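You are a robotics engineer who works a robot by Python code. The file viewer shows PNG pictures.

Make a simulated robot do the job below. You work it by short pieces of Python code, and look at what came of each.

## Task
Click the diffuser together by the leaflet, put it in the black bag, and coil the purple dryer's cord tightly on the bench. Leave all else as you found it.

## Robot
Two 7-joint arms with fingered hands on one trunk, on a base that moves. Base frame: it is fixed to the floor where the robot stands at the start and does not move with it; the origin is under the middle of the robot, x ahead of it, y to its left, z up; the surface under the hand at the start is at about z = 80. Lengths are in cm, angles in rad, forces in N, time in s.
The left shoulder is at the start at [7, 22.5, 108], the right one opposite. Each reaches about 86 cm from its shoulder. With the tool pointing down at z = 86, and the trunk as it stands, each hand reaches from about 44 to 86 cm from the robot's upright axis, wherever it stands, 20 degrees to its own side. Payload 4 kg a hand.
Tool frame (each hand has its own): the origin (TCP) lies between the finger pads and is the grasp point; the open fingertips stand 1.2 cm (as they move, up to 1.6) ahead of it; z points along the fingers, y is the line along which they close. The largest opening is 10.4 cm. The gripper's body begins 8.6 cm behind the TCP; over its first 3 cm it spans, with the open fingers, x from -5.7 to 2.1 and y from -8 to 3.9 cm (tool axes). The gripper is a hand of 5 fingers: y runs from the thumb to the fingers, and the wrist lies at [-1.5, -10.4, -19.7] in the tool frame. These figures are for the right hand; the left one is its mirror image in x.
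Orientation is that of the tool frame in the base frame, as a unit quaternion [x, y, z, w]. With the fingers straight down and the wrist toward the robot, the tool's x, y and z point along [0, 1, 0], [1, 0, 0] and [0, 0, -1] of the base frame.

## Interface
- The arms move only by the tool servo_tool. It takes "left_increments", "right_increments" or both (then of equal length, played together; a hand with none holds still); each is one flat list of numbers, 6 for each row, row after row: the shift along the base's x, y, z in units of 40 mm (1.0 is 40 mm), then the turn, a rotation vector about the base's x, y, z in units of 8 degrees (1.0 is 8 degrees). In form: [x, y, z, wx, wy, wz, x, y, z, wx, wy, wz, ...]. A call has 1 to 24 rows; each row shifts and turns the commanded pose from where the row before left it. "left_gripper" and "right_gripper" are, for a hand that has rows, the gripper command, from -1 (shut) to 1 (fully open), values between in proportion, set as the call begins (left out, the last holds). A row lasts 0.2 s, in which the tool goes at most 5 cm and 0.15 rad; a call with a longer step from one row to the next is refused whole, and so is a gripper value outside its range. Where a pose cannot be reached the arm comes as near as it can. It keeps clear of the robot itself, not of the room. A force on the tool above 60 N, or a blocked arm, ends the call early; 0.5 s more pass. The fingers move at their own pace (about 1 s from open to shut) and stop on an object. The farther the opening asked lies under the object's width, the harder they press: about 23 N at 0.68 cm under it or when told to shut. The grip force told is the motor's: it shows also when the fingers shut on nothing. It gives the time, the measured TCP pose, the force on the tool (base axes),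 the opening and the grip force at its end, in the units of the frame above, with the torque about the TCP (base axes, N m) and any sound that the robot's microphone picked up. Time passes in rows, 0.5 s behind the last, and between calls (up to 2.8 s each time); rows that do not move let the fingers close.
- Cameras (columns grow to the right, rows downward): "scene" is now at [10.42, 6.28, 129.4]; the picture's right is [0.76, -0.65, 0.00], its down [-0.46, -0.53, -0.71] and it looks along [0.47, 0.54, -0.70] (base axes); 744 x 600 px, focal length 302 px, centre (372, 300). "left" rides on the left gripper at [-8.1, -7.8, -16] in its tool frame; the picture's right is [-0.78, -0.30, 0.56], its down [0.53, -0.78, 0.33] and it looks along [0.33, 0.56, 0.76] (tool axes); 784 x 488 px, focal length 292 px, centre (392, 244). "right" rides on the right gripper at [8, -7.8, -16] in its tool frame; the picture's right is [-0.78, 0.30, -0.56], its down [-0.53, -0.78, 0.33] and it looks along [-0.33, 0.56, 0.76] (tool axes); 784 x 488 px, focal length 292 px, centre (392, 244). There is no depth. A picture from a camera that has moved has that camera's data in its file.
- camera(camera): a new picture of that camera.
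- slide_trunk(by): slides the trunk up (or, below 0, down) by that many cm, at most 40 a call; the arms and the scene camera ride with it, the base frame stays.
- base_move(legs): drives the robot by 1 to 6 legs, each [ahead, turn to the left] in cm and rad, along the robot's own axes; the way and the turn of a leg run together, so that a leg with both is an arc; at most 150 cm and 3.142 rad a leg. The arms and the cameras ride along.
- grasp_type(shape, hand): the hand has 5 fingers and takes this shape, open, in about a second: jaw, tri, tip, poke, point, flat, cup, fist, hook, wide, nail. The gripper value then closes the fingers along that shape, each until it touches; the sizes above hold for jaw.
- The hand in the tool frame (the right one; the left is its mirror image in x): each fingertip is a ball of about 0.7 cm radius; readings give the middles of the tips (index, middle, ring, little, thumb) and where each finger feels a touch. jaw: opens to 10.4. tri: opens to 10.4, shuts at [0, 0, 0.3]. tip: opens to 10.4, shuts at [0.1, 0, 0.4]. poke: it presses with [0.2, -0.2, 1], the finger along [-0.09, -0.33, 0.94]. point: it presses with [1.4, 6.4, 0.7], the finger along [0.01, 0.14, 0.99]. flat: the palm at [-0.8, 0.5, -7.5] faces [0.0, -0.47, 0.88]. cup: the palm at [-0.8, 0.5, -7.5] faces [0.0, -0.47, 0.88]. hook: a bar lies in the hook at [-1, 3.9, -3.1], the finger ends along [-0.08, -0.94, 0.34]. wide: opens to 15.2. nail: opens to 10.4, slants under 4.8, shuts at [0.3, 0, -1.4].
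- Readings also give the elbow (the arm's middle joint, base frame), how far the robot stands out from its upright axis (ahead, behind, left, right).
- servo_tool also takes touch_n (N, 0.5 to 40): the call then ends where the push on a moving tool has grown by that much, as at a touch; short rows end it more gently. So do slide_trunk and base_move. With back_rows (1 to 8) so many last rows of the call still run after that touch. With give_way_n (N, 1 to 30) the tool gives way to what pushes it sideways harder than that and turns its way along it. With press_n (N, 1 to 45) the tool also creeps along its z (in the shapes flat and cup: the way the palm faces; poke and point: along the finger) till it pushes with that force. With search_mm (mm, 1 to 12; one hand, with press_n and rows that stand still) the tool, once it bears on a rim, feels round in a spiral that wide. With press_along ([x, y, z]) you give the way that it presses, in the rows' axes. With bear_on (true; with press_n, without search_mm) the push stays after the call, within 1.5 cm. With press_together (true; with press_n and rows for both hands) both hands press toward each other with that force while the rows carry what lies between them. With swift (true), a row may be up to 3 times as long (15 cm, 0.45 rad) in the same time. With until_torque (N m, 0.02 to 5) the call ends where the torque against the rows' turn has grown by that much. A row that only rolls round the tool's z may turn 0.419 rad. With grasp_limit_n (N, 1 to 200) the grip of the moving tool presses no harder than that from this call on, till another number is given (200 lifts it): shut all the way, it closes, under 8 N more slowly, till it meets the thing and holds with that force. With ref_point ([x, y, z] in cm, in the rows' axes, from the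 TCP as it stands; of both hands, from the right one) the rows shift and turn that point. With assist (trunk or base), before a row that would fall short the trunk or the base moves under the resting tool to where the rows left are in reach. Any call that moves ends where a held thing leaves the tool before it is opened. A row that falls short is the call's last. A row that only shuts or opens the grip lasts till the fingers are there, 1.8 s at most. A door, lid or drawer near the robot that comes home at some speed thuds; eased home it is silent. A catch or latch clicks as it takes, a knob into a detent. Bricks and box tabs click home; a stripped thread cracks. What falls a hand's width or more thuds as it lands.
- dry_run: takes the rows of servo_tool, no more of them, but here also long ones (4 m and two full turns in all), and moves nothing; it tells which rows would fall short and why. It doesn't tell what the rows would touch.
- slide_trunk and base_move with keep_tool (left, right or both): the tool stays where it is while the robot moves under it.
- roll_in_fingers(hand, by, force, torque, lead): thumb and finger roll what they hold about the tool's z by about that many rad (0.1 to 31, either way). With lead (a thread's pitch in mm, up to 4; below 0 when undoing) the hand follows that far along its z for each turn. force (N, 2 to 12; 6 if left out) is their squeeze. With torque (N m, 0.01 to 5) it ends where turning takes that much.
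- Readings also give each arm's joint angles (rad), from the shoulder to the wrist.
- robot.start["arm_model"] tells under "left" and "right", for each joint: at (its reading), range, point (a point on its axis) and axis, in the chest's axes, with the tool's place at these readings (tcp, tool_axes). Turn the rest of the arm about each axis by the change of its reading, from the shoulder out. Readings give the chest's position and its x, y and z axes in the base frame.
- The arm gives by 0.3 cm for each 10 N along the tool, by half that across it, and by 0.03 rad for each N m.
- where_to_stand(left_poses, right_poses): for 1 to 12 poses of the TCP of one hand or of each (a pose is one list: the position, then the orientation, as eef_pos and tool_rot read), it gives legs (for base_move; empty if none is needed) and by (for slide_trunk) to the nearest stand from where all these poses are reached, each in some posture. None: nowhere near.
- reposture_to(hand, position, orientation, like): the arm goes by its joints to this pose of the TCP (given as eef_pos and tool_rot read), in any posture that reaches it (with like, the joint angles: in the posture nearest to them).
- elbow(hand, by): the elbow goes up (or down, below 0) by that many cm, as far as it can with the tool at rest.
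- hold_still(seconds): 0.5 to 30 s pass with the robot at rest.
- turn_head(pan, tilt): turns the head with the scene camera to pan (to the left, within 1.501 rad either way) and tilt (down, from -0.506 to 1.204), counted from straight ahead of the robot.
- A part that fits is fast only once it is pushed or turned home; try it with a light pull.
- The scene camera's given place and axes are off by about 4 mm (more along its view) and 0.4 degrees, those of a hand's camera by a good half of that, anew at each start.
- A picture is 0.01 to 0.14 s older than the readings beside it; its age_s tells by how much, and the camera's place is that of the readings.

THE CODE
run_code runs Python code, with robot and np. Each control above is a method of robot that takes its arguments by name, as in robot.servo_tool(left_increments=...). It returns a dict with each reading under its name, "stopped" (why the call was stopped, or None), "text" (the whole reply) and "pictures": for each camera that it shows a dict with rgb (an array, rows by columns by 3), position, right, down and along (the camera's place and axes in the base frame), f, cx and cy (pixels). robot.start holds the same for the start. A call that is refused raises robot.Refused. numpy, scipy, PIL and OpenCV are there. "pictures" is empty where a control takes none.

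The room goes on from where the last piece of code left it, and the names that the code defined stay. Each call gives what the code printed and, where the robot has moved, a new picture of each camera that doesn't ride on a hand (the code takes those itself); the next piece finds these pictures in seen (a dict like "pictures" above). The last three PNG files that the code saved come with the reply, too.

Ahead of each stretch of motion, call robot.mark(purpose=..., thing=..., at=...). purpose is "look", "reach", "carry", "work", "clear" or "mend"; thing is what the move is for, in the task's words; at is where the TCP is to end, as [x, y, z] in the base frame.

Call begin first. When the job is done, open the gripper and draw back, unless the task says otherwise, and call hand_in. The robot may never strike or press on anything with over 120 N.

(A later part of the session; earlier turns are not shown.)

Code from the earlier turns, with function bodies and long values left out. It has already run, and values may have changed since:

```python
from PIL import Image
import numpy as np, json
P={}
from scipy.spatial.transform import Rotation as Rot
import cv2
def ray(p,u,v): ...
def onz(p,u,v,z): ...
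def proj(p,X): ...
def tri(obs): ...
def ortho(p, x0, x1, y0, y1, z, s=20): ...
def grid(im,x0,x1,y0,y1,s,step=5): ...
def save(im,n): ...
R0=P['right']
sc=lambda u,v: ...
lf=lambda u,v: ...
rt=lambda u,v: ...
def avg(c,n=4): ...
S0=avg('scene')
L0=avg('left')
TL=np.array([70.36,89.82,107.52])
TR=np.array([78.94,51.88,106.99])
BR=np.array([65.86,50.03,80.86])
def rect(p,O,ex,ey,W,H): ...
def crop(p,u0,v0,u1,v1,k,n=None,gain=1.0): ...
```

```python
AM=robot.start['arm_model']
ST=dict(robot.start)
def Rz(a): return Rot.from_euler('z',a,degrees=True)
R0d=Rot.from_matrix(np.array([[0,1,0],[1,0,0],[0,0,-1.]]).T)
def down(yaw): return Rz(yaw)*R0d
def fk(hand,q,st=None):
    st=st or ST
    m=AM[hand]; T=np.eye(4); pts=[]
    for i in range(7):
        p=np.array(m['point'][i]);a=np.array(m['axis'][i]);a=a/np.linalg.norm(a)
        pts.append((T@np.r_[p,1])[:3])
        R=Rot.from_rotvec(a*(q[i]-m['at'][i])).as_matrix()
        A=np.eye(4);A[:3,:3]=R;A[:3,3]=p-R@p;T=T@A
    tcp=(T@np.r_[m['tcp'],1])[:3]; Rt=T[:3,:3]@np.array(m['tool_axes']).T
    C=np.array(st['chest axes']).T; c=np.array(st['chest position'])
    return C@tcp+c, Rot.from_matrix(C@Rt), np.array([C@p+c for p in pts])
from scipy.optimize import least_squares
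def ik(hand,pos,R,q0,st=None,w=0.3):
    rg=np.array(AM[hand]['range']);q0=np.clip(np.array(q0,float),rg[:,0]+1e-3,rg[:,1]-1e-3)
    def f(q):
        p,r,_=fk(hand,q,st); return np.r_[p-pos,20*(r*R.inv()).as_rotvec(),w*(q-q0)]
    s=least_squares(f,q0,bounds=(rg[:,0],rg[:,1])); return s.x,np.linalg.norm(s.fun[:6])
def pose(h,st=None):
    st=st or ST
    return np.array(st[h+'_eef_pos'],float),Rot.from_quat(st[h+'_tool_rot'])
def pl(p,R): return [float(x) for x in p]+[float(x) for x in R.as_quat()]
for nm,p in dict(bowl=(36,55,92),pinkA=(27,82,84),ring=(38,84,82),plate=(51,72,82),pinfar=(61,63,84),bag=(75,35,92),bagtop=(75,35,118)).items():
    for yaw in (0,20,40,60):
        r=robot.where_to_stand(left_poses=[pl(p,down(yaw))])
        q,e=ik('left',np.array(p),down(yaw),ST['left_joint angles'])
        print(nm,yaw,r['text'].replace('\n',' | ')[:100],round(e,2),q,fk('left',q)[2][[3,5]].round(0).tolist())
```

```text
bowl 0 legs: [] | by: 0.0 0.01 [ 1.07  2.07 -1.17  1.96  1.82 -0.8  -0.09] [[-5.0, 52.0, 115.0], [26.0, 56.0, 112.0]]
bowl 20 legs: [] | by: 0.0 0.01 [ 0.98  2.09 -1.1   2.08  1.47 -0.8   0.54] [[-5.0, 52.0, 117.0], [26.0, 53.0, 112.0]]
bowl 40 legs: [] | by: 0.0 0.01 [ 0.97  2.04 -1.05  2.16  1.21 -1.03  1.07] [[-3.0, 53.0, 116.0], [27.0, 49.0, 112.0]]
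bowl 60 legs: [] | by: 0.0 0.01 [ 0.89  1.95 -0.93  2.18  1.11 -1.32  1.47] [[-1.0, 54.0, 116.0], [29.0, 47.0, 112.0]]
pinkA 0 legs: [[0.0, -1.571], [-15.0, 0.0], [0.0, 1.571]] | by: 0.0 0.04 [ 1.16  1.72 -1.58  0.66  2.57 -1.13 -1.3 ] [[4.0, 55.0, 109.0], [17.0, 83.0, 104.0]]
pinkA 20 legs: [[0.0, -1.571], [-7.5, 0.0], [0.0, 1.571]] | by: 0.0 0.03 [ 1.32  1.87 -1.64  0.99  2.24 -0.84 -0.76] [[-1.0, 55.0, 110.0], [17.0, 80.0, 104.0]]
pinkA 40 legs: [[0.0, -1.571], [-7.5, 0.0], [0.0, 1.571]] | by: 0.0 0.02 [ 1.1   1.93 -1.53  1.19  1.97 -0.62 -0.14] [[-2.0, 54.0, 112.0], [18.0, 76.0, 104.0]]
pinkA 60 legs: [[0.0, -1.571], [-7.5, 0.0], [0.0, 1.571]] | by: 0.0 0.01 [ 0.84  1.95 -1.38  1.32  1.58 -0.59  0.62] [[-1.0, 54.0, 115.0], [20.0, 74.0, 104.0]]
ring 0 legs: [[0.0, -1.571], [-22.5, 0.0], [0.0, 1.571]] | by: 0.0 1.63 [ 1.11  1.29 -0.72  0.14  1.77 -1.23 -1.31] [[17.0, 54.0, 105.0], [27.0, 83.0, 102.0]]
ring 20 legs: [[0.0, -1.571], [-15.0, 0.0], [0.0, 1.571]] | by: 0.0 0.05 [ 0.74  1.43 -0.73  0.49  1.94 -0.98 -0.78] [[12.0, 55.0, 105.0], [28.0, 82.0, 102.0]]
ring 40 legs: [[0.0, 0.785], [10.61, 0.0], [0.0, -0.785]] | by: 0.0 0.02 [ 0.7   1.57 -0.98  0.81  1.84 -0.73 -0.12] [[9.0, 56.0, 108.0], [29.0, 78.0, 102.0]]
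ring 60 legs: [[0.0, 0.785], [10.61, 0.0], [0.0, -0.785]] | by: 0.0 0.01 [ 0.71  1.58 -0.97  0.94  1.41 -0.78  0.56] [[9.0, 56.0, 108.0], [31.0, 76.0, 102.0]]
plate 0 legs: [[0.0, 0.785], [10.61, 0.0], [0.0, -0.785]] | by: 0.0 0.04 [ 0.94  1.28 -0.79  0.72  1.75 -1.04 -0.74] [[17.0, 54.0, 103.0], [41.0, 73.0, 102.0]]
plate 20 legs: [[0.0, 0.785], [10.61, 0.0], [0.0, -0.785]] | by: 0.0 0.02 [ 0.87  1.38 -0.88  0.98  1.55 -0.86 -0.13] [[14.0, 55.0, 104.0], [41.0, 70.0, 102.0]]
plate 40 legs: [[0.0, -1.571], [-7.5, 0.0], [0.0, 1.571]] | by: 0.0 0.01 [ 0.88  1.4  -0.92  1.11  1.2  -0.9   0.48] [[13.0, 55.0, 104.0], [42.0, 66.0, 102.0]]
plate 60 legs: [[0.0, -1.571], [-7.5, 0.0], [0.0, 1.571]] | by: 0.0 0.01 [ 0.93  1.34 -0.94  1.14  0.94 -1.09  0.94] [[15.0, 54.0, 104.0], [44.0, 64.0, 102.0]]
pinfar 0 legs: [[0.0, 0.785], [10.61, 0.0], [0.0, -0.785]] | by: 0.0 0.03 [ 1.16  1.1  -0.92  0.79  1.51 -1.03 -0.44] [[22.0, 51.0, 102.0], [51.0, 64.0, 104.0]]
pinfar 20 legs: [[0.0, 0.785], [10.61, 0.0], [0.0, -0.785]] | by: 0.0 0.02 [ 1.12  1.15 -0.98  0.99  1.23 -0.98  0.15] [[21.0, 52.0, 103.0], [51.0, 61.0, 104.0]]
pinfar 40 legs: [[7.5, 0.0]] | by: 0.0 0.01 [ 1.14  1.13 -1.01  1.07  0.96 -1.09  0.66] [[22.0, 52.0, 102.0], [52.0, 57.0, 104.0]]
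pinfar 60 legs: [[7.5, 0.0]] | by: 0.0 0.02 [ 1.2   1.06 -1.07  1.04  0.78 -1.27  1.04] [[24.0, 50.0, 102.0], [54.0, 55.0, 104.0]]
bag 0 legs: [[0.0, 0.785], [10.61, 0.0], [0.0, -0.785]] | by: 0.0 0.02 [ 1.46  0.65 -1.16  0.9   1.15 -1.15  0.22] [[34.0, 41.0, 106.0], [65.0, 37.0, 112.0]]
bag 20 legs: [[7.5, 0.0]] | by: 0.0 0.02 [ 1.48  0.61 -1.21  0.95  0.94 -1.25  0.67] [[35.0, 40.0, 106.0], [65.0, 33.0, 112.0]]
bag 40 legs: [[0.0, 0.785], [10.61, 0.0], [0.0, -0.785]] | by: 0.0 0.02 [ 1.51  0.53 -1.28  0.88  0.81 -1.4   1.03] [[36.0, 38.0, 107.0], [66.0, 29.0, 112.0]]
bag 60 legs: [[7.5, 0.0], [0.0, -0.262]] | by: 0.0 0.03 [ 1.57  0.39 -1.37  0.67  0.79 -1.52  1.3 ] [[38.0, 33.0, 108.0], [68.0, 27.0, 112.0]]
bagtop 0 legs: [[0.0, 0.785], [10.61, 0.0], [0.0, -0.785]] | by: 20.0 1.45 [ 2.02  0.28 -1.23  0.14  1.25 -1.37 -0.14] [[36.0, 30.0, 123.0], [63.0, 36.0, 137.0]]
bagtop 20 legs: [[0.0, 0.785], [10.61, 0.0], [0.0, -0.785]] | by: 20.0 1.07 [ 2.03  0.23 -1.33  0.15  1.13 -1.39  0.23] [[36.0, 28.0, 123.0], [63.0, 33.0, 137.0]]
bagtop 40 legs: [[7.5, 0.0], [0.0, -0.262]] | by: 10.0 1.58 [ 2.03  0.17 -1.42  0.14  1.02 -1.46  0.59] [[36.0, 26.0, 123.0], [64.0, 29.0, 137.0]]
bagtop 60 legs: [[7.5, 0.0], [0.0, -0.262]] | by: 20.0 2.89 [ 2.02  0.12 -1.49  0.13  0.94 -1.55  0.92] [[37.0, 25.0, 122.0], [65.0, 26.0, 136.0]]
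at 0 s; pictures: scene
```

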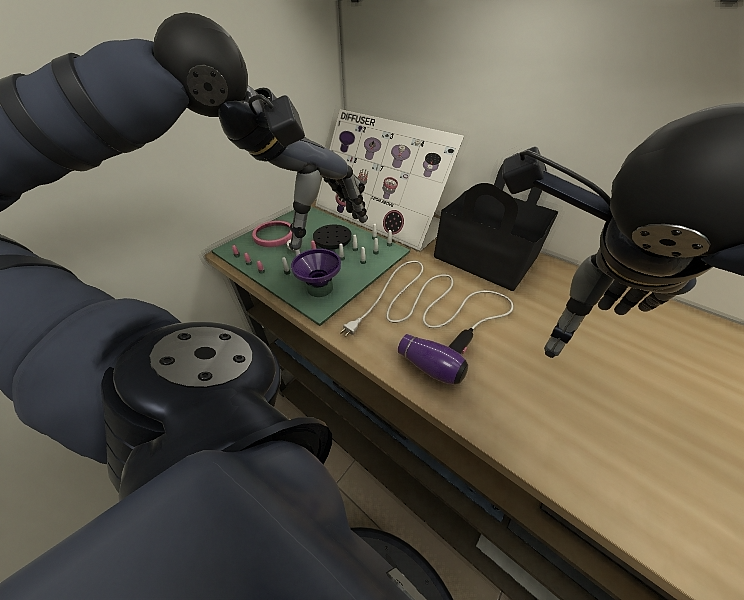

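```python
from scipy.spatial.transform import Slerp
from scipy.interpolate import PchipInterpolator, CubicSpline
def upd(r):
    for k,v in r.items():
        if k not in('pictures',): ST[k]=v
    return r
def torows(ps,Rs):
    rows=[]
    for i in range(1,len(ps)):
        rows+=list((ps[i]-ps[i-1])/4.0)+list((Rs[i]*Rs[i-1].inv()).as_rotvec()/np.radians(8))
    return [float(x) for x in rows]
def path(p0,R0,wps,v=3.6,w=0.13,n=None,rnd=2.5,ease=True):
    """wps: list of (pos,R or None); corners rounded by rnd cm; returns sampled poses"""
    Ps=[np.array(p0,float)]+[np.array(a[0],float) for a in wps]
    Rs=[R0]+[a[1] for a in wps]
    # fill in missing orientations by path length
    L=np.r_[0,np.cumsum([np.linalg.norm(Ps[i+1]-Ps[i])+1e-6 for i in range(len(Ps)-1)])]
    if Rs[-1] is None: Rs[-1]=[r for r in Rs if r is not None][-1]
    idx=[i for i,r in enumerate(Rs) if r is not None]
    sl=Slerp(L[idx],Rot.concatenate([Rs[i] for i in idx]))
    Rs=[sl(l) for l in L]
    c=np.r_[0,np.cumsum([max(np.linalg.norm(Ps[i+1]-Ps[i])/v,(Rs[i+1]*Rs[i].inv()).magnitude()/w,1e-4) for i in range(len(Ps)-1)])]
    sl=Slerp(c,Rot.concatenate(Rs))
    Ps=np.array(Ps)
    def lin(s): return np.array([np.interp(s,c,Ps[:,k]) for k in range(3)])
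    def at(s):
        for i in range(1,len(c)-1):
            la=L[i]-L[i-1];lb=L[i+1]-L[i]
            fa=min(.5,rnd/la);fb=min(.5,rnd/lb)
            a=c[i]-fa*(c[i]-c[i-1]);b=c[i]+fb*(c[i+1]-c[i])
            if rnd>0 and a<s<b:
                t=.5*(s-a)/(c[i]-a) if s<c[i] else .5+.5*(s-c[i])/(b-c[i])
                return (1-t)**2*lin(a)+2*t*(1-t)*Ps[i]+t*t*lin(b)
        return lin(s)
    if n is None: n=int(np.ceil(c[-1]))+(2 if ease and c[-1]>1.0 else 0)
    n=max(n,1)
    wts=np.ones(n)
    if ease and n>=3:
        wts[0]=.45;wts[-1]=.3
        if n>=5: wts[1]=.85;wts[-2]=.7
    s=np.r_[0,np.cumsum(wts)]/wts.sum()*c[-1]; s=np.clip(s,0,c[-1])
    return [at(x) for x in s],[sl(x) for x in s]
def dry(h,wps,**k):
    p,R=pose(h); ps,Rs=path(p,R,wps,n=24,**k)
    return robot.dry_run(**{h+'_increments':torows(ps,Rs)})['text']
for nm,p,yaw in [('pinkA',(27,82,83),50),('ring',(38,84,81),50),('plate',(51,72,81),40),('pinfar',(61,63,83),30),('bag',(75,35,91),10),('bagtop',(72,48,108),10)]:
    print(nm,dry('left',[((p[0],p[1],max(96,p[2])),down(yaw)),(p,down(yaw))]))
```

```text
pinkA every row is in reach
left fingertips at the last pose, as now bent (base frame): [[31.1, 86.0, 82.7], [29.9, 87.1, 82.6], [28.7, 88.3, 83.0], [27.3, 89.0, 84.9], [23.2, 77.4, 82.8]]
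ring every row is in reach
left fingertips at the last pose, as now bent (base frame): [[42.2, 88.0, 80.7], [40.9, 89.2, 80.6], [39.7, 90.4, 81.0], [38.4, 91.1, 82.9], [34.2, 79.5, 80.8]]
plate every row is in reach
left fingertips at the last pose, as now bent (base frame): [[55.8, 75.3, 80.6], [54.8, 76.6, 80.5], [53.7, 78.0, 80.9], [52.5, 79.0, 82.8], [46.4, 68.2, 80.7]]
pinfar every row is in reach
left fingertips at the last pose, as now bent (base frame): [[66.2, 65.4, 82.6], [65.5, 66.9, 82.5], [64.7, 68.4, 82.9], [63.7, 69.6, 84.8], [55.8, 60.1, 82.7]]
bag every row is in reach
left fingertips at the last pose, as now bent (base frame): [[80.8, 35.4, 90.6], [80.6, 37.1, 90.5], [80.4, 38.8, 90.9], [79.9, 40.2, 92.8], [69.2, 34.0, 90.7]]
bagtop every row is in reach
left fingertips at the last pose, as now bent (base frame): [[77.7, 48.5, 107.7], [77.5, 50.2, 107.6], [77.3, 51.9, 108.0], [76.7, 53.3, 109.9], [66.1, 47.0, 107.8]]
at 0 s; pictures: scene
```

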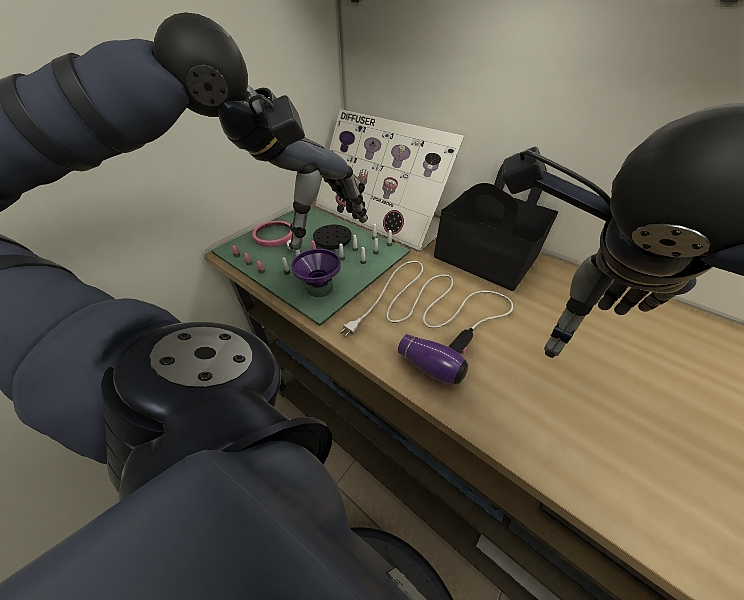

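```python
pL,RL=pose('left')
CAM={}
for h,p in (('left',L0),('right',R0)):
    t,R=pose(h)
    CAM[h]=dict(pos=R.inv().apply(p['position']-t),M=R.inv().as_matrix()@np.array([p['right'],p['down'],p['along']]).T)
print(CAM)
def camat(h,t,R):
    M=R.as_matrix()@CAM[h]['M']
    return dict(position=np.array(t)+R.apply(CAM[h]['pos']),right=M[:,0],down=M[:,1],along=M[:,2],f=292.,cx=392.,cy=244.)
maskpoly=np.array([(0,660),(130,615),(270,630),(470,468),(610,385),(770,440),(770,475),(640,525),(720,590),(790,700),(880,790),(860,820),(700,750),(580,690),(450,890),(430,976),(0,976)])/2
def preview(t,R,h='left'):
    c=camat(h,t,R)
    u,v=np.meshgrid(np.arange(784)+.5,np.arange(488)+.5)
    d=c['along']+((u-392)/292)[...,None]*c['right']+((v-244)/292)[...,None]*c['down']
    X=c['position']+d*((80.5-c['position'][2])/np.minimum(d[...,2],-1e-3))[...,None]
    n=np.cross(TR-TL,BR-TR);k=((TL-c['position'])@n)/(d@n);Y=c['position']+d*k[...,None]
    a=(Y-TL)@(TR-TL)/np.sum((TR-TL)**2);b=(Y-TL)@(BR-TR)/np.sum((BR-TR)**2)
    m=(k>0)&(a>0)&(a<1)&(b>0)&(b<1);X[m]=Y[m]
    uv=(proj(S0,X)-.5).astype(np.float32)
    im=cv2.remap(S0['rgb'],uv[...,0],uv[...,1],cv2.INTER_LINEAR)
    mp=maskpoly.copy()
    if h=='right': mp[:,0]=784-mp[:,0]
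    ov=im.copy();cv2.fillPoly(ov,[mp.astype(np.int32)],(0,0,120));return cv2.addWeighted(ov,.6,im,.4,0)
ims=[preview(t,down(y)) for t,y in [((36,68,101),40),((36,72,100),60),((40,74,98),50),((38,62,101),60)]]
save(np.vstack([np.hstack(ims[:2]),np.hstack(ims[2:])]),'a.png')
```

```text
{'left': {'pos': array([ -8.14,  -7.81, -16.  ]), 'M': array([[-0.78,  0.53,  0.33],
       [-0.3 , -0.78,  0.55],
       [ 0.56,  0.33,  0.76]])}, 'right': {'pos': array([  8.15,  -7.69, -15.97]), 'M': array([[-0.78, -0.53, -0.33],
       [ 0.3 , -0.78,  0.55],
       [-0.56,  0.33,  0.76]])}}
at 0 s; pictures: a.png
```

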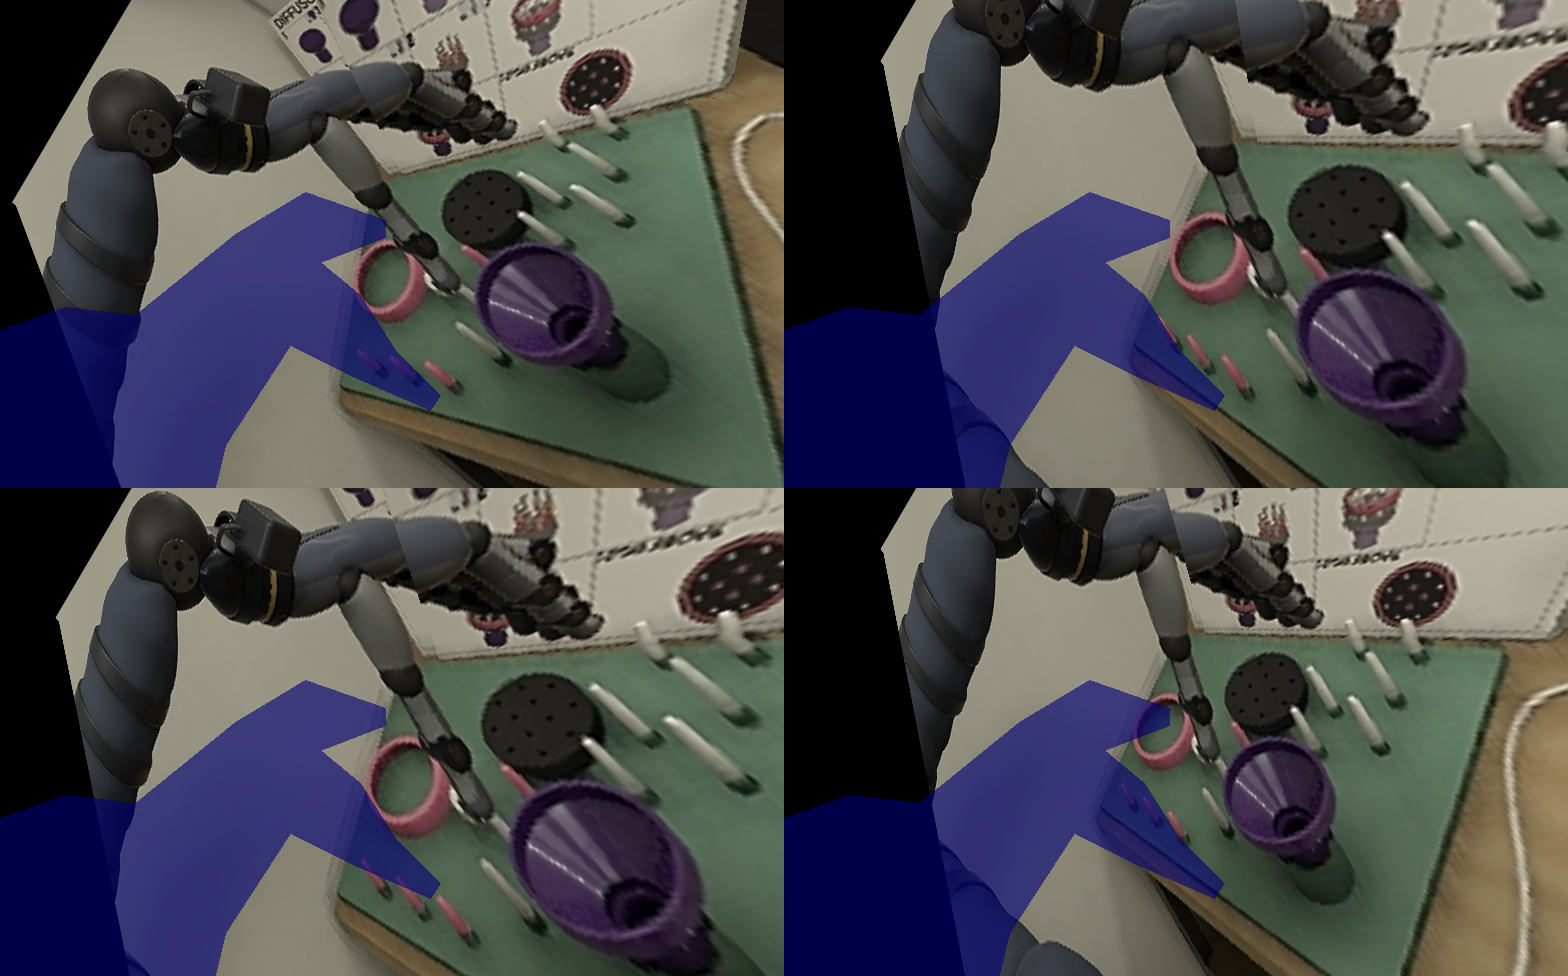

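```python
LOG=[]
def show(r,h='left'):
    s=f"t={r['time_s']} stop={r['stopped']} pos={r[h+'_eef_pos']} F={r[h+'_wrist_force']} M={r[h+'_moment']} w={r[h+'_gripper_width']} gf={r[h+'_finger_force']}"
    p,R=pose(h,r); e=(R*R0d.inv()).as_euler('xyz',degrees=True)
    print(s,'rpy',e)
    std=set(robot.start.keys())
    for ln in r['text'].split('\n'):
        k=ln.split(':')[0]
        if k not in std: print('   |',ln)
def go(h,wps,grip=None,v=3.6,w=0.13,n=None,rnd=2.5,ease=True,frm=None,quiet=False,**kw):
    p,R=frm if frm is not None else pose(h)
    ps,Rs=path(p,R,wps,v=v,w=w,n=n,rnd=rnd,ease=ease)
    rows=torows(ps,Rs)
    r=None
    for i in range(0,len(rows),144):
        a={h+'_increments':rows[i:i+144]}
        if grip is not None and i==0: a[h+'_gripper']=float(grip)
        r=upd(robot.servo_tool(**a,**kw)); LOG.append(r['text'])
        if r['stopped']: break
    if not quiet: show(r,h)
    return r
PICS=[]
def pic(c='left',n=3):
    rs=[robot.camera(camera=c) for i in range(n)]
    ps=[r['pictures'][c] for r in rs]
    p=dict(ps[-1]); p['rgb']=np.mean([q['rgb'].astype(float) for q in ps],0).round().astype(np.uint8)
    p['cam']=c; p['st']=dict(ST); PICS.append(p); return p
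def big(p,n,k=2,gain=1.15): crop(p,0,0,10000,10000,k,n,gain)
for p,c in((S0,'scene'),(L0,'left'),(R0,'right')): p['cam']=c;p['st']=dict(ST);PICS.append(p)
robot.mark(purpose='reach',thing='diffuser step 2 part',at=[36,65,103])
r=go('left',[((36,65,103),down(35))])
L1=pic();big(L1,'a.png')
save(rect(L1,TL,TR-TL,BR-TR,1400,1050),'b.png')
print(r['text'])
```

```text
t=2.5 stop=None pos=[35.94, 64.99, 102.79] F=[-0.2, -0.3, 0.0] M=[-0.02, -0.04, 0.04] w=10.35 gf=0.0 rpy [-0.15  0.05 34.82]
   | left joints allow a turn about the tool's z of: [1.571, -2.793]
time_s: 2.5
left_eef_pos: [35.94, 64.99, 102.79]
left_tool_rot: [0.463, 0.886, -0.001, 0.001]
left_wrist_force: [-0.2, -0.3, 0.0]
left_moment: [-0.02, -0.04, 0.04]
left_gripper_width: 10.35
left_finger_force: 0.0
left_shape: jaw
left_fingertips: [[-0.55, 5.81, 0.25], [1.06, 5.92, 0.44], [2.85, 5.96, 0.0], [4.27, 5.59, -1.91], [0.01, -5.88, 0.2]]
left_joint angles: [0.923, 2.047, -0.78, 1.717, 1.609, -1.127, 0.456]
left_elbow: [-3.52, 52.55, 117.75]
right_eef_pos: [43.41, 7.66, 103.19]
right_tool_rot: [0.707, 0.707, 0.001, 0.0]
right_wrist_force: [0.1, 0.3, -0.3]
right_moment: [0.02, 0.03, 0.01]
right_gripper_width: 10.39
right_finger_force: 0.1
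right_shape: jaw
right_fingertips: [[0.53, 5.79, 0.33], [-1.09, 5.98, 0.41], [-2.74, 5.92, 0.01], [-4.3, 5.69, -1.87], [0.05, -5.93, 0.18]]
right_joint angles: [1.976, 0.124, -1.461, 1.862, -1.778, 1.712, -1.433]
right_elbow: [37.15, -24.61, 121.03]
left joints allow a turn about the tool's z of: [1.571, -2.793]
trunk travel left (down, up): [-57.5, 36.5]
robot x, y, heading: [0.13, -0.09, 0.0]
stands out: [51.1, 27.0, 72.7, 30.8]
chest position: [-0.04, 0.06, 108.01]
chest axes: [[1.0, 0.0, -0.0001], [0.0, 1.0, -0.0003], [0.0001, 0.0003, 1.0]]
head pan, tilt: [0.859, 0.775]
at 2 s; pictures: scene, a.png, b.png
```

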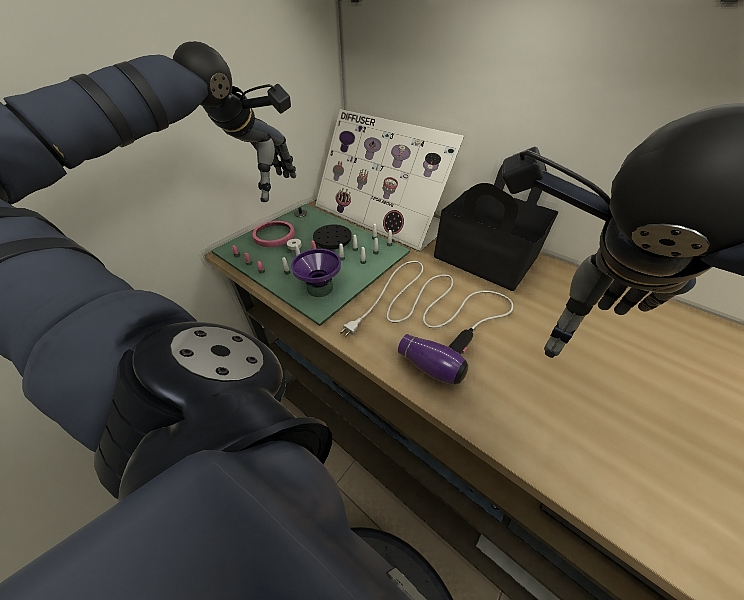

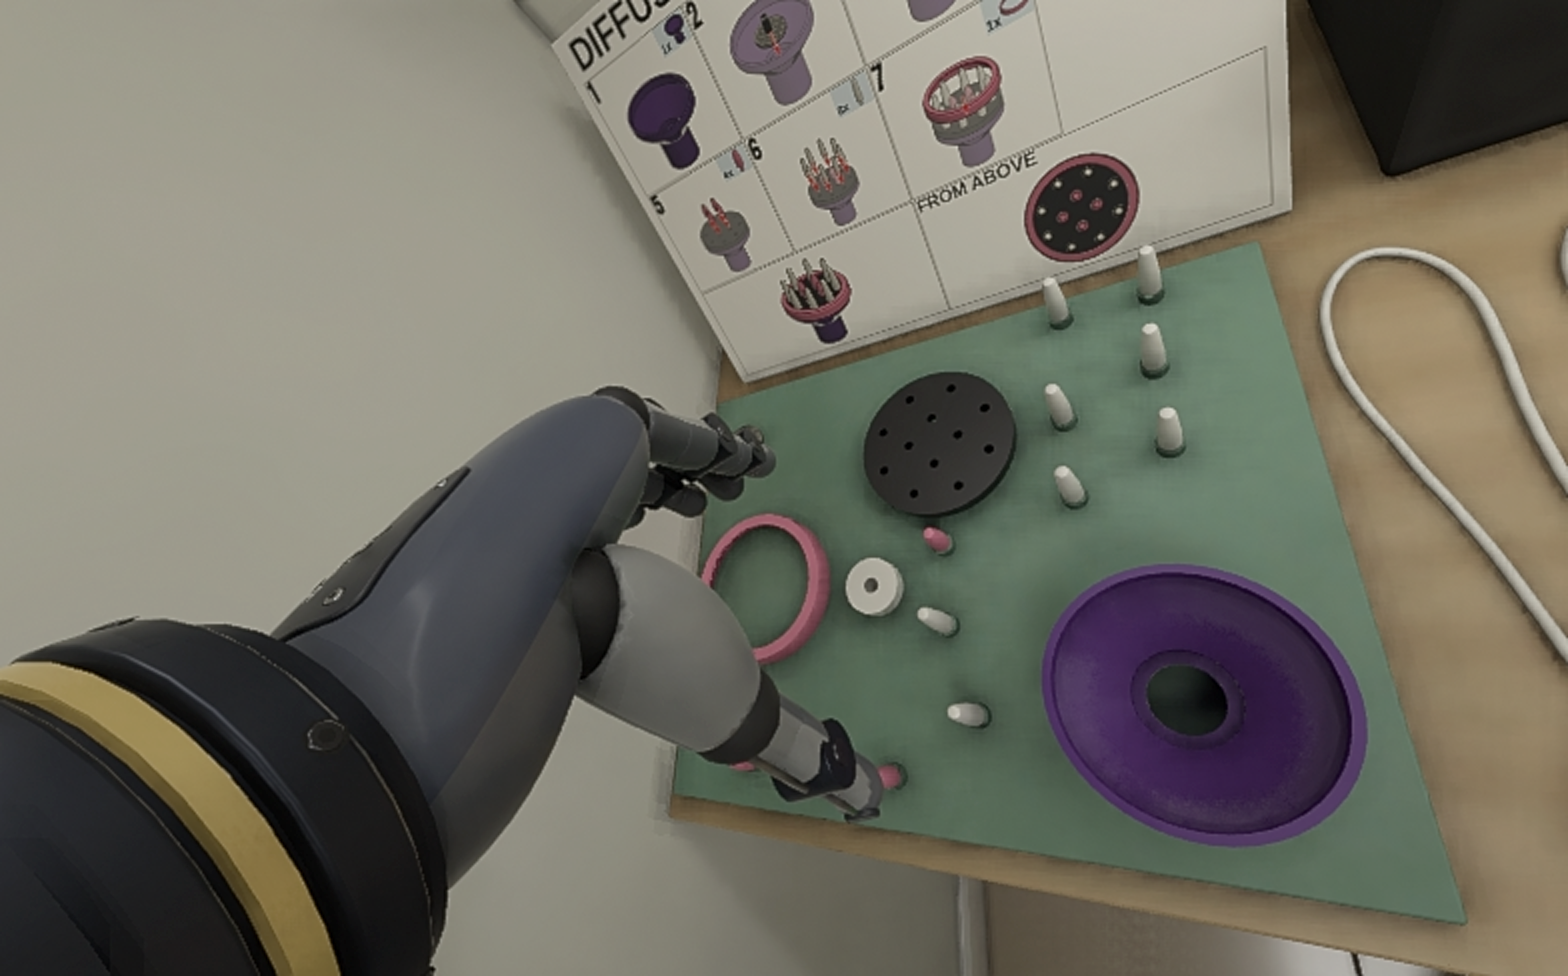

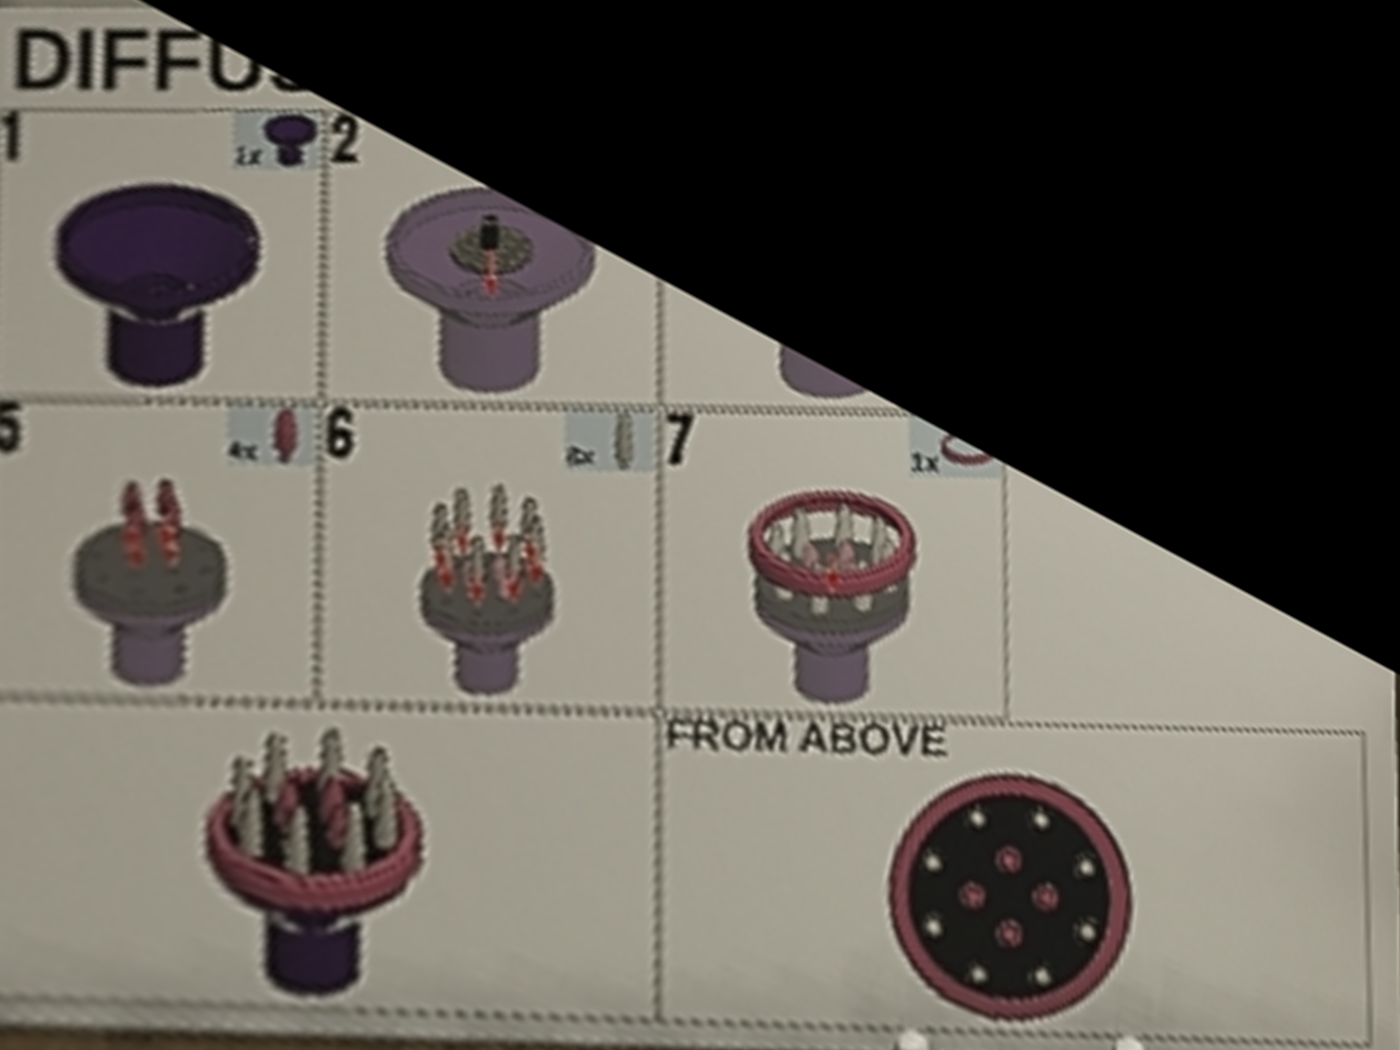

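```python
S1=pic('scene')
crop(S1,200,195,420,330,7,'a.png',1.4)
crop(L1,330,110,700,440,4,'b.png',1.4)
```

```text
at 2 s; pictures: a.png, b.png
```

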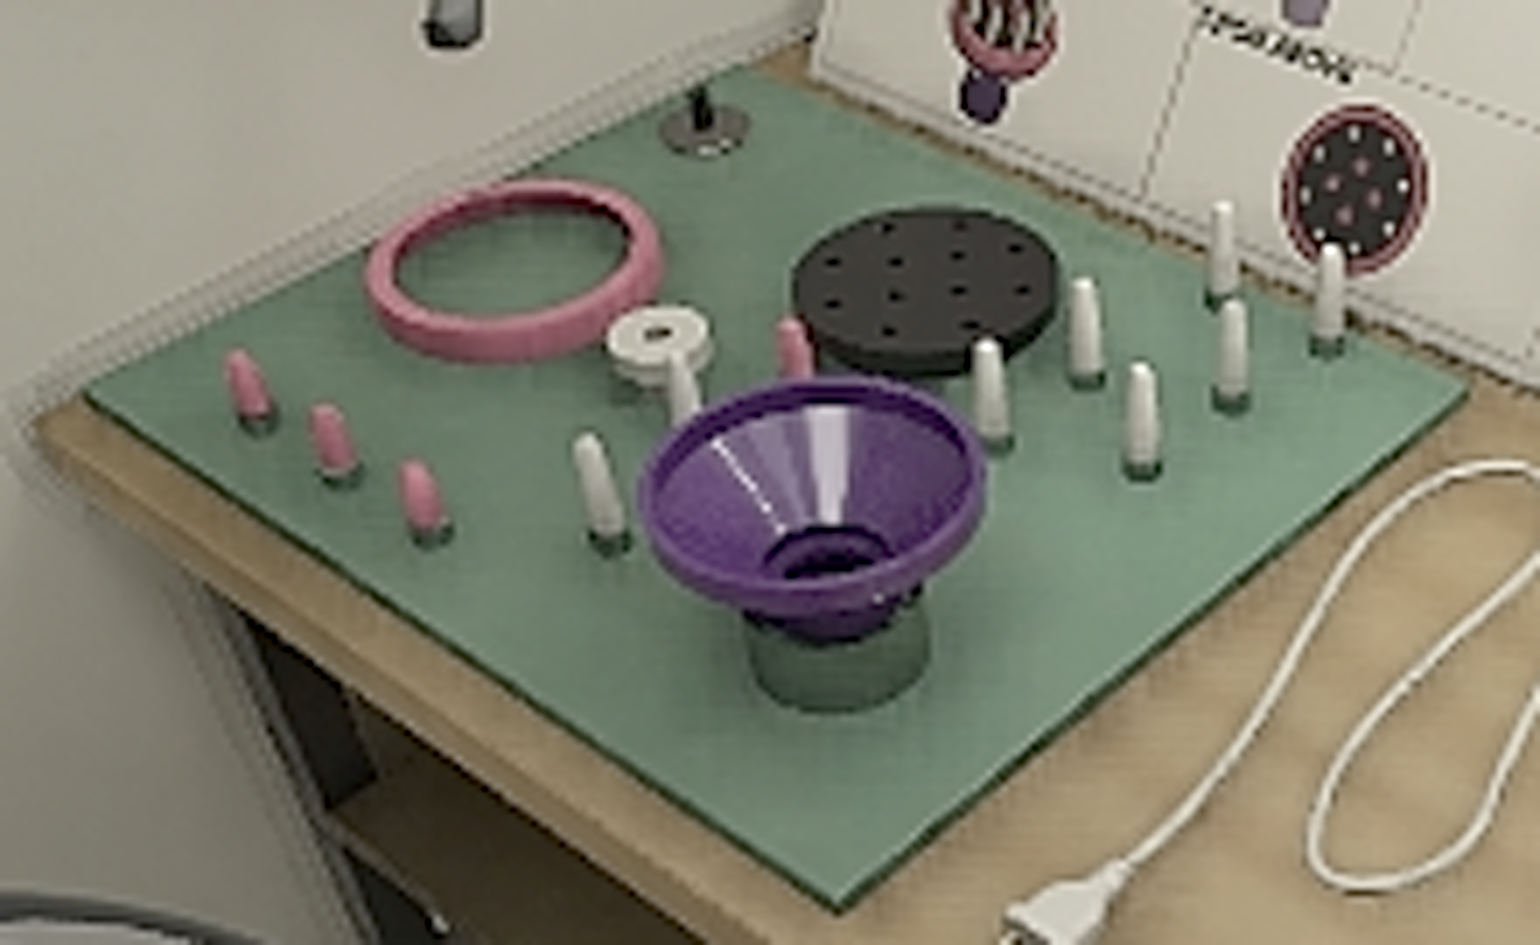

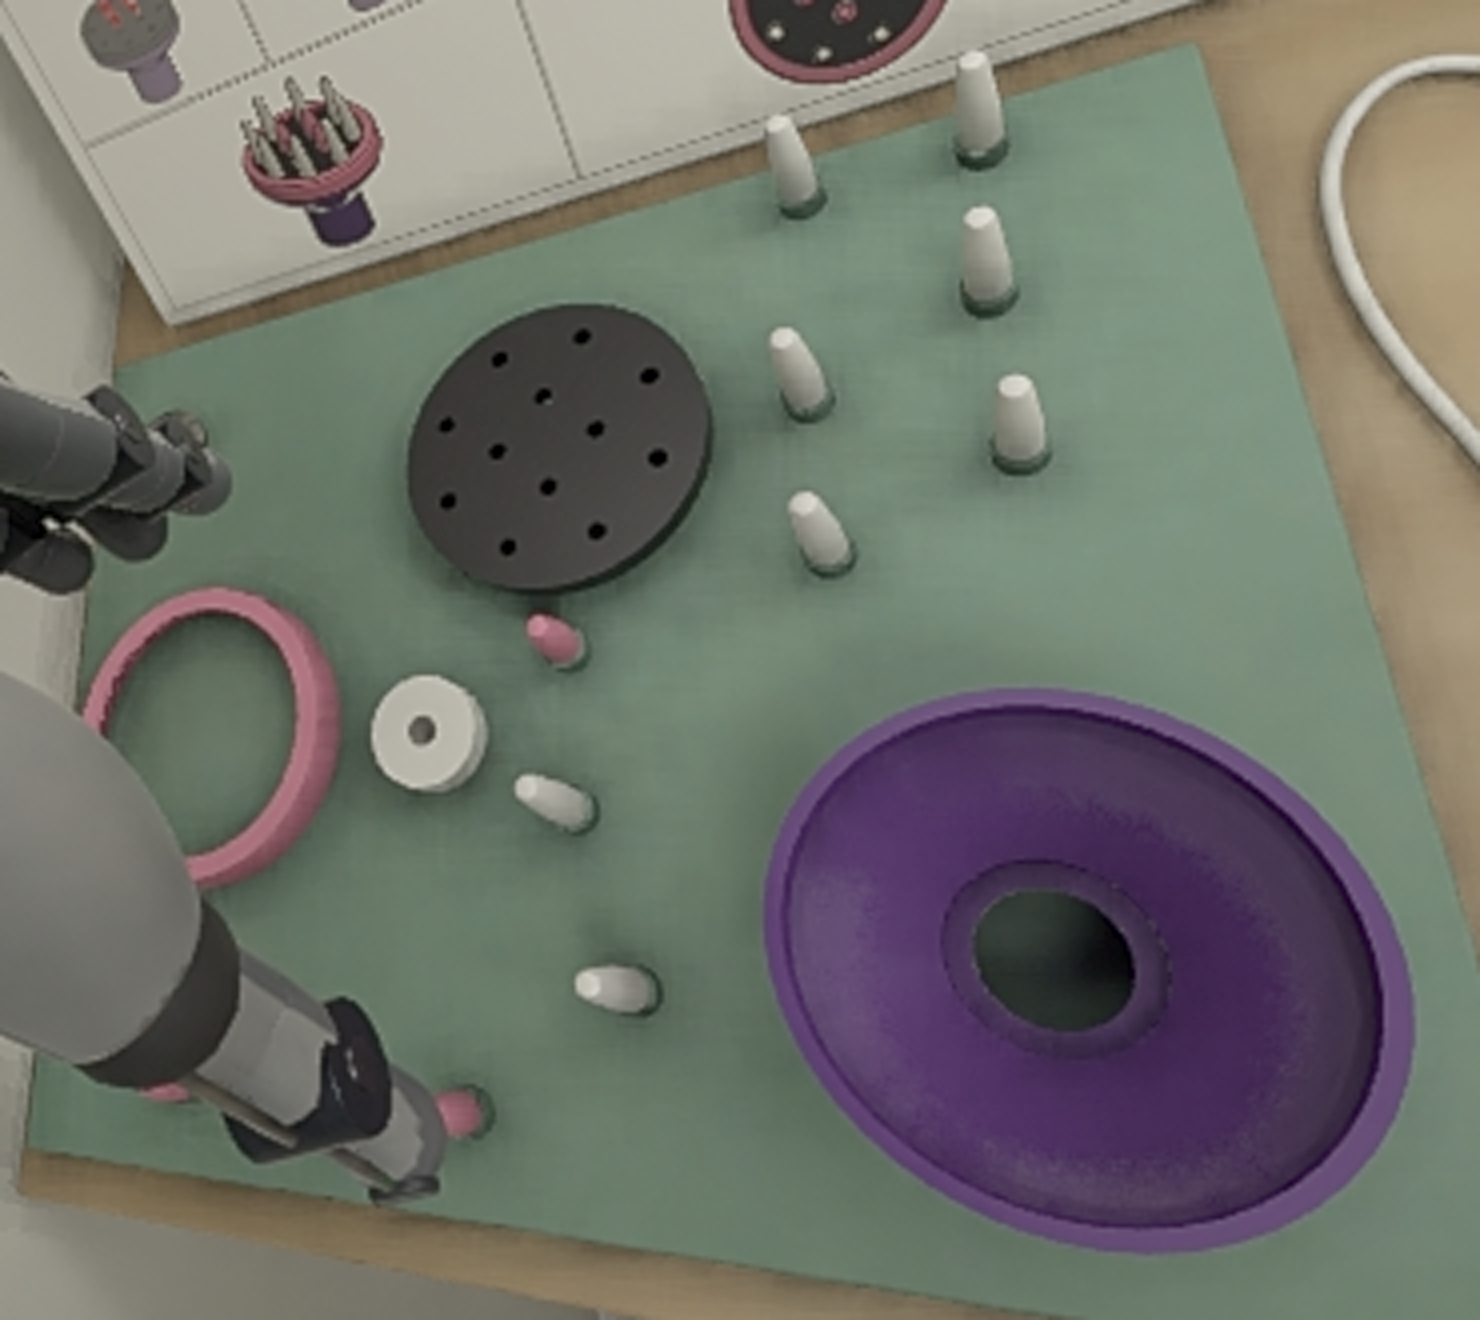

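```python
s1=lambda u,v:(S1,200+u/7,195+v/7)
l1=lambda u,v:(L1,330+u/4,110+v/4)
OBS={}
def add(n,*o): OBS.setdefault(n,[]).extend(o)
add('w1',s1(585,440),l1(589,985),lf(672,786))
add('w2',s1(676,358),l1(526,787))
add('w3',s1(987,344),l1(803,503))
add('w4',s1(1083,284),l1(784,338),lf(659,551))
add('w5',s1(1140,368),l1(1014,386),lf(710,537))
add('w6',s1(1233,304),l1(980,217))
add('w7',s1(1222,206),l1(779,124))
add('w8',s1(1331,249),l1(973,62))
add('p1',s1(237,354),lf(563,940))
add('p2',s1(323,409),lf(606,907))
add('p3',s1(411,466),lf(652,873))
add('p4',s1(791,323),l1(539,626))
add('hub',s1(659,333),l1(422,730),lf(614,734))
hs=[(885,229),(961,225),(1016,248),(1021,290),(970,326),(890,331),(832,303),(833,262),(896,262),(958,256),(960,291),(895,295)]
hl=[(500,359),(582,337),(650,376),(658,458),(597,531),(508,547),(448,501),(447,426),(543,397),(596,429),(548,487),(498,452)]
# the order round the plate is checked by the residuals
for sh in range(-1,2):
    print(sh,[tri([s1(*hs[i]),l1(*hl[(i+sh)%8])])[1][0] for i in range(8)],[tri([s1(*hs[8+i]),l1(*hl[8+(i+sh)%4])])[1][0] for i in range(4)])
add('matFR',s1(838,903),lf(936,730),(L1,1465/2,920/2))
add('matBR',s1(1469,385),l1(1197,44))
add('matFL',s1(84,392),l1(30,1148))
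for k,o in OBS.items(): print(k,*tri(o))
```

```text
-1 [0.02, 0.03, 0.04, 0.05, 0.06, 0.05, 0.02, 0.03] [0.07, 0.1, 0.06, 0.04]
0 [1.4, 0.72, 0.31, 1.24, 1.58, 1.02, 0.23, 1.23] [1.09, 0.28, 1.3, 0.18]
1 [2.02, 0.43, 1.41, 2.71, 2.66, 0.82, 1.61, 2.63] [0.86, 1.45, 1.15, 1.41]
w1 [32.87 64.82 85.82] [0.05, 0.08, 0.12]
w2 [37.88 67.43 85.65] [0.05, 0.05]
w3 [46.69 60.48 85.88] [0.09, 0.09]
w4 [51.93 61.35 85.82] [0.03, 0.09, 0.09]
w5 [49.93 55.6  85.88] [0.08, 0.13, 0.1]
w6 [55.12 56.54 85.92] [0.1, 0.1]
w7 [59.43 62.05 85.94] [0.07, 0.07]
w8 [60.37 56.85 85.97] [0.14, 0.14]
p1 [26.5  80.19 84.29] [0.04, 0.04]
p2 [27.46 74.99 84.19] [0.0, 0.0]
p3 [28.3  69.52 84.33] [0.01, 0.01]
p4 [43.1 68.2 84.5] [0.06, 0.06]
hub [39.56 72.1  83.73] [0.07, 0.12, 0.14]
matFR [29.58 45.55 80.87] [0.07, 0.11, 0.15]
matBR [63.08 51.53 81.3 ] [0.1, 0.1]
matFL [22.   87.33 80.93] [0.12, 0.12]
at 2 s; pictures: none, as the robot has not moved
```

```python
for i in range(8): add(f'h{i}',s1(*hs[i]),l1(*hl[(i-1)%8]))
for i in range(4): add(f'h{8+i}',s1(*hs[8+i]),l1(*hl[8+(i-1)%4]))
add('cordroot',sc(1131,955),lf(1053,312),rt(430,418))
add('bagFR',sc(1292,800),lf(940,205),rt(567,252))
add('bagFL',sc(978,665),lf(778,366),rt(225,55),(L1,1391/2,174/2))
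add('leafTL',sc(602,76),lf(257,483),(L1,552/2,43/2))
add('leafTR',sc(1096,183),lf(499,163))
add('leafBR',sc(920,642),lf(745,397),(L1,1290/2,211/2))
COR={c:np.zeros(6) for c in('scene','left','right')}
def cal(p,cor=None):
    c=(cor or COR)[p['cam']]
    M=np.array([p['right'],p['down'],p['along']]).T
    U,_,Vt=np.linalg.svd(M);M=U@Vt
    M2=M@Rot.from_rotvec(np.radians(c[3:])).as_matrix()
    q=dict(p);q['position']=np.array(p['position'])+M@c[:3];q['right'],q['down'],q['along']=M2.T
    return q
PT={}
def bundle(verbose=True,extra=None):
    names=[k for k in OBS if len(OBS[k])>=2]
    X0=np.array([tri([(cal(p),u,v) for p,u,v in OBS[k]])[0] for k in names])
    cams=list(COR)
    pics={id(p):p for k in names for p,u,v in OBS[k]}
    pid=list(pics)
    def unpack(x):
        cor={c:x[6*i:6*i+6] for i,c in enumerate(cams)}
        return cor,x[18:18+6*len(pid)].reshape(-1,6),x[18+6*len(pid):].reshape(-1,3)
    def f(x,det=False):
        cor,D,X=unpack(x); cp={}
        for j,i in enumerate(pid):
            p=pics[i]; cp[i]=cal(p,{p['cam']:cor[p['cam']]+D[j]})
        res=[];dd={}
        for k,Xk in zip(names,X):
            for p,u,v in OBS[k]:
                e=proj(cp[id(p)],Xk)-(u,v); res+=list(e/0.35); dd.setdefault(k,[]).append(round(float(np.linalg.norm(e)),1))
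        res+=list(cor['scene']/[.4,.4,.6,.4,.4,.4])+list(cor['left']/[.25,.25,.35,.25,.25,.25])+list(cor['right']/[.25,.25,.35,.25,.25,.25])
        res+=list((D/[.03,.03,.03,.06,.06,.06]).ravel())
        XX=dict(zip(names,X))
        for g in ([f'w{i}' for i in range(1,9)],[f'p{i}' for i in range(1,5)],[f'h{i}' for i in range(12)],['matFR','matBR','matFL']):
            z=np.array([XX[k][2] for k in g if k in XX]); res+=list((z-z.mean())/0.03)
        if extra: res+=list(extra(cor,XX))
        return (np.array(res),dd) if det else np.array(res)
    x0=np.r_[np.concatenate([COR[c] for c in cams]),np.zeros(6*len(pid)),X0.ravel()]
    s=least_squares(f,x0,loss='soft_l1',f_scale=1.5,max_nfev=30)
    cor,D,X=unpack(s.x); COR.update({k:v.copy() for k,v in cor.items()}); PT.update(dict(zip(names,X)))
    dd=f(s.x,True)[1]
    print(COR)
    if verbose:
        for k in names: print(k,PT[k],dd[k])
bundle()
```

```text
{'scene': array([-0.2 ,  0.03, -0.68, -0.31,  0.17,  0.39]), 'left': array([-0.1 , -0.08, -0.24, -0.15,  0.46,  0.04]), 'right': array([-0.19, -0.02,  0.46,  0.06, -0.1 , -0.14])}
w1 [32.74 64.64 85.71] [0.4, 0.0, 0.2]
w2 [37.78 67.15 85.7 ] [0.3, 0.1]
w3 [46.68 60.22 85.71] [0.1, 0.0]
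w4 [51.9  61.08 85.7 ] [0.1, 0.2, 0.4]
w5 [49.9  55.33 85.71] [0.2, 0.2, 0.4]
w6 [55.2  56.23 85.71] [0.1, 0.0]
w7 [59.57 61.77 85.71] [0.1, 0.0]
w8 [60.5  56.54 85.71] [0.3, 0.1]
p1 [26.31 79.84 84.39] [0.3, 0.1]
p2 [27.23 74.56 84.39] [0.1, 0.1]
p3 [28.08 69.27 84.39] [0.0, 0.0]
p4 [43.05 67.96 84.39] [0.1, 0.0]
hub [39.43 71.82 83.72] [0.4, 0.1, 0.3]
matFR [29.33 45.22 80.98] [0.3, 0.1, 0.0]
matBR [63.26 51.11 80.99] [0.3, 0.1]
matFL [21.9  87.03 80.98] [0.2, 0.1]
h0 [50.98 73.25 82.83] [0.2, 0.1]
h1 [53.6  71.51 82.83] [0.1, 0.0]
h2 [54.2  68.48 82.83] [0.1, 0.1]
h3 [52.45 65.89 82.83] [0.1, 0.0]
h4 [49.41 65.29 82.83] [0.2, 0.0]
h5 [46.83 67.04 82.83] [0.1, 0.0]
h6 [46.22 70.12 82.83] [0.2, 0.1]
h7 [47.97 72.69 82.83] [0.1, 0.0]
h8 [49.85 71.02 82.83] [0.2, 0.1]
h9 [51.94 69.61 82.83] [0.3, 0.1]
h10 [50.57 67.52 82.83] [0.1, 0.0]
h11 [48.44 68.96 82.83] [0.1, 0.0]
cordroot [52.46 22.97 80.98] [0.6, 0.3, 0.2]
bagFR [70.76 23.83 80.15] [0.8, 0.1, 0.5]
bagFL [66.54 45.16 80.57] [0.1, 0.3, 0.1, 0.1]
leafTL [ 73.19  93.14 106.28] [0.3, 0.2, 0.0]
leafTR [ 80.14  52.15 106.44] [0.4, 0.2]
leafBR [65.45 49.57 80.63] [0.3, 1.6, 0.5]
at 2 s; pictures: none, as the robot has not moved
```

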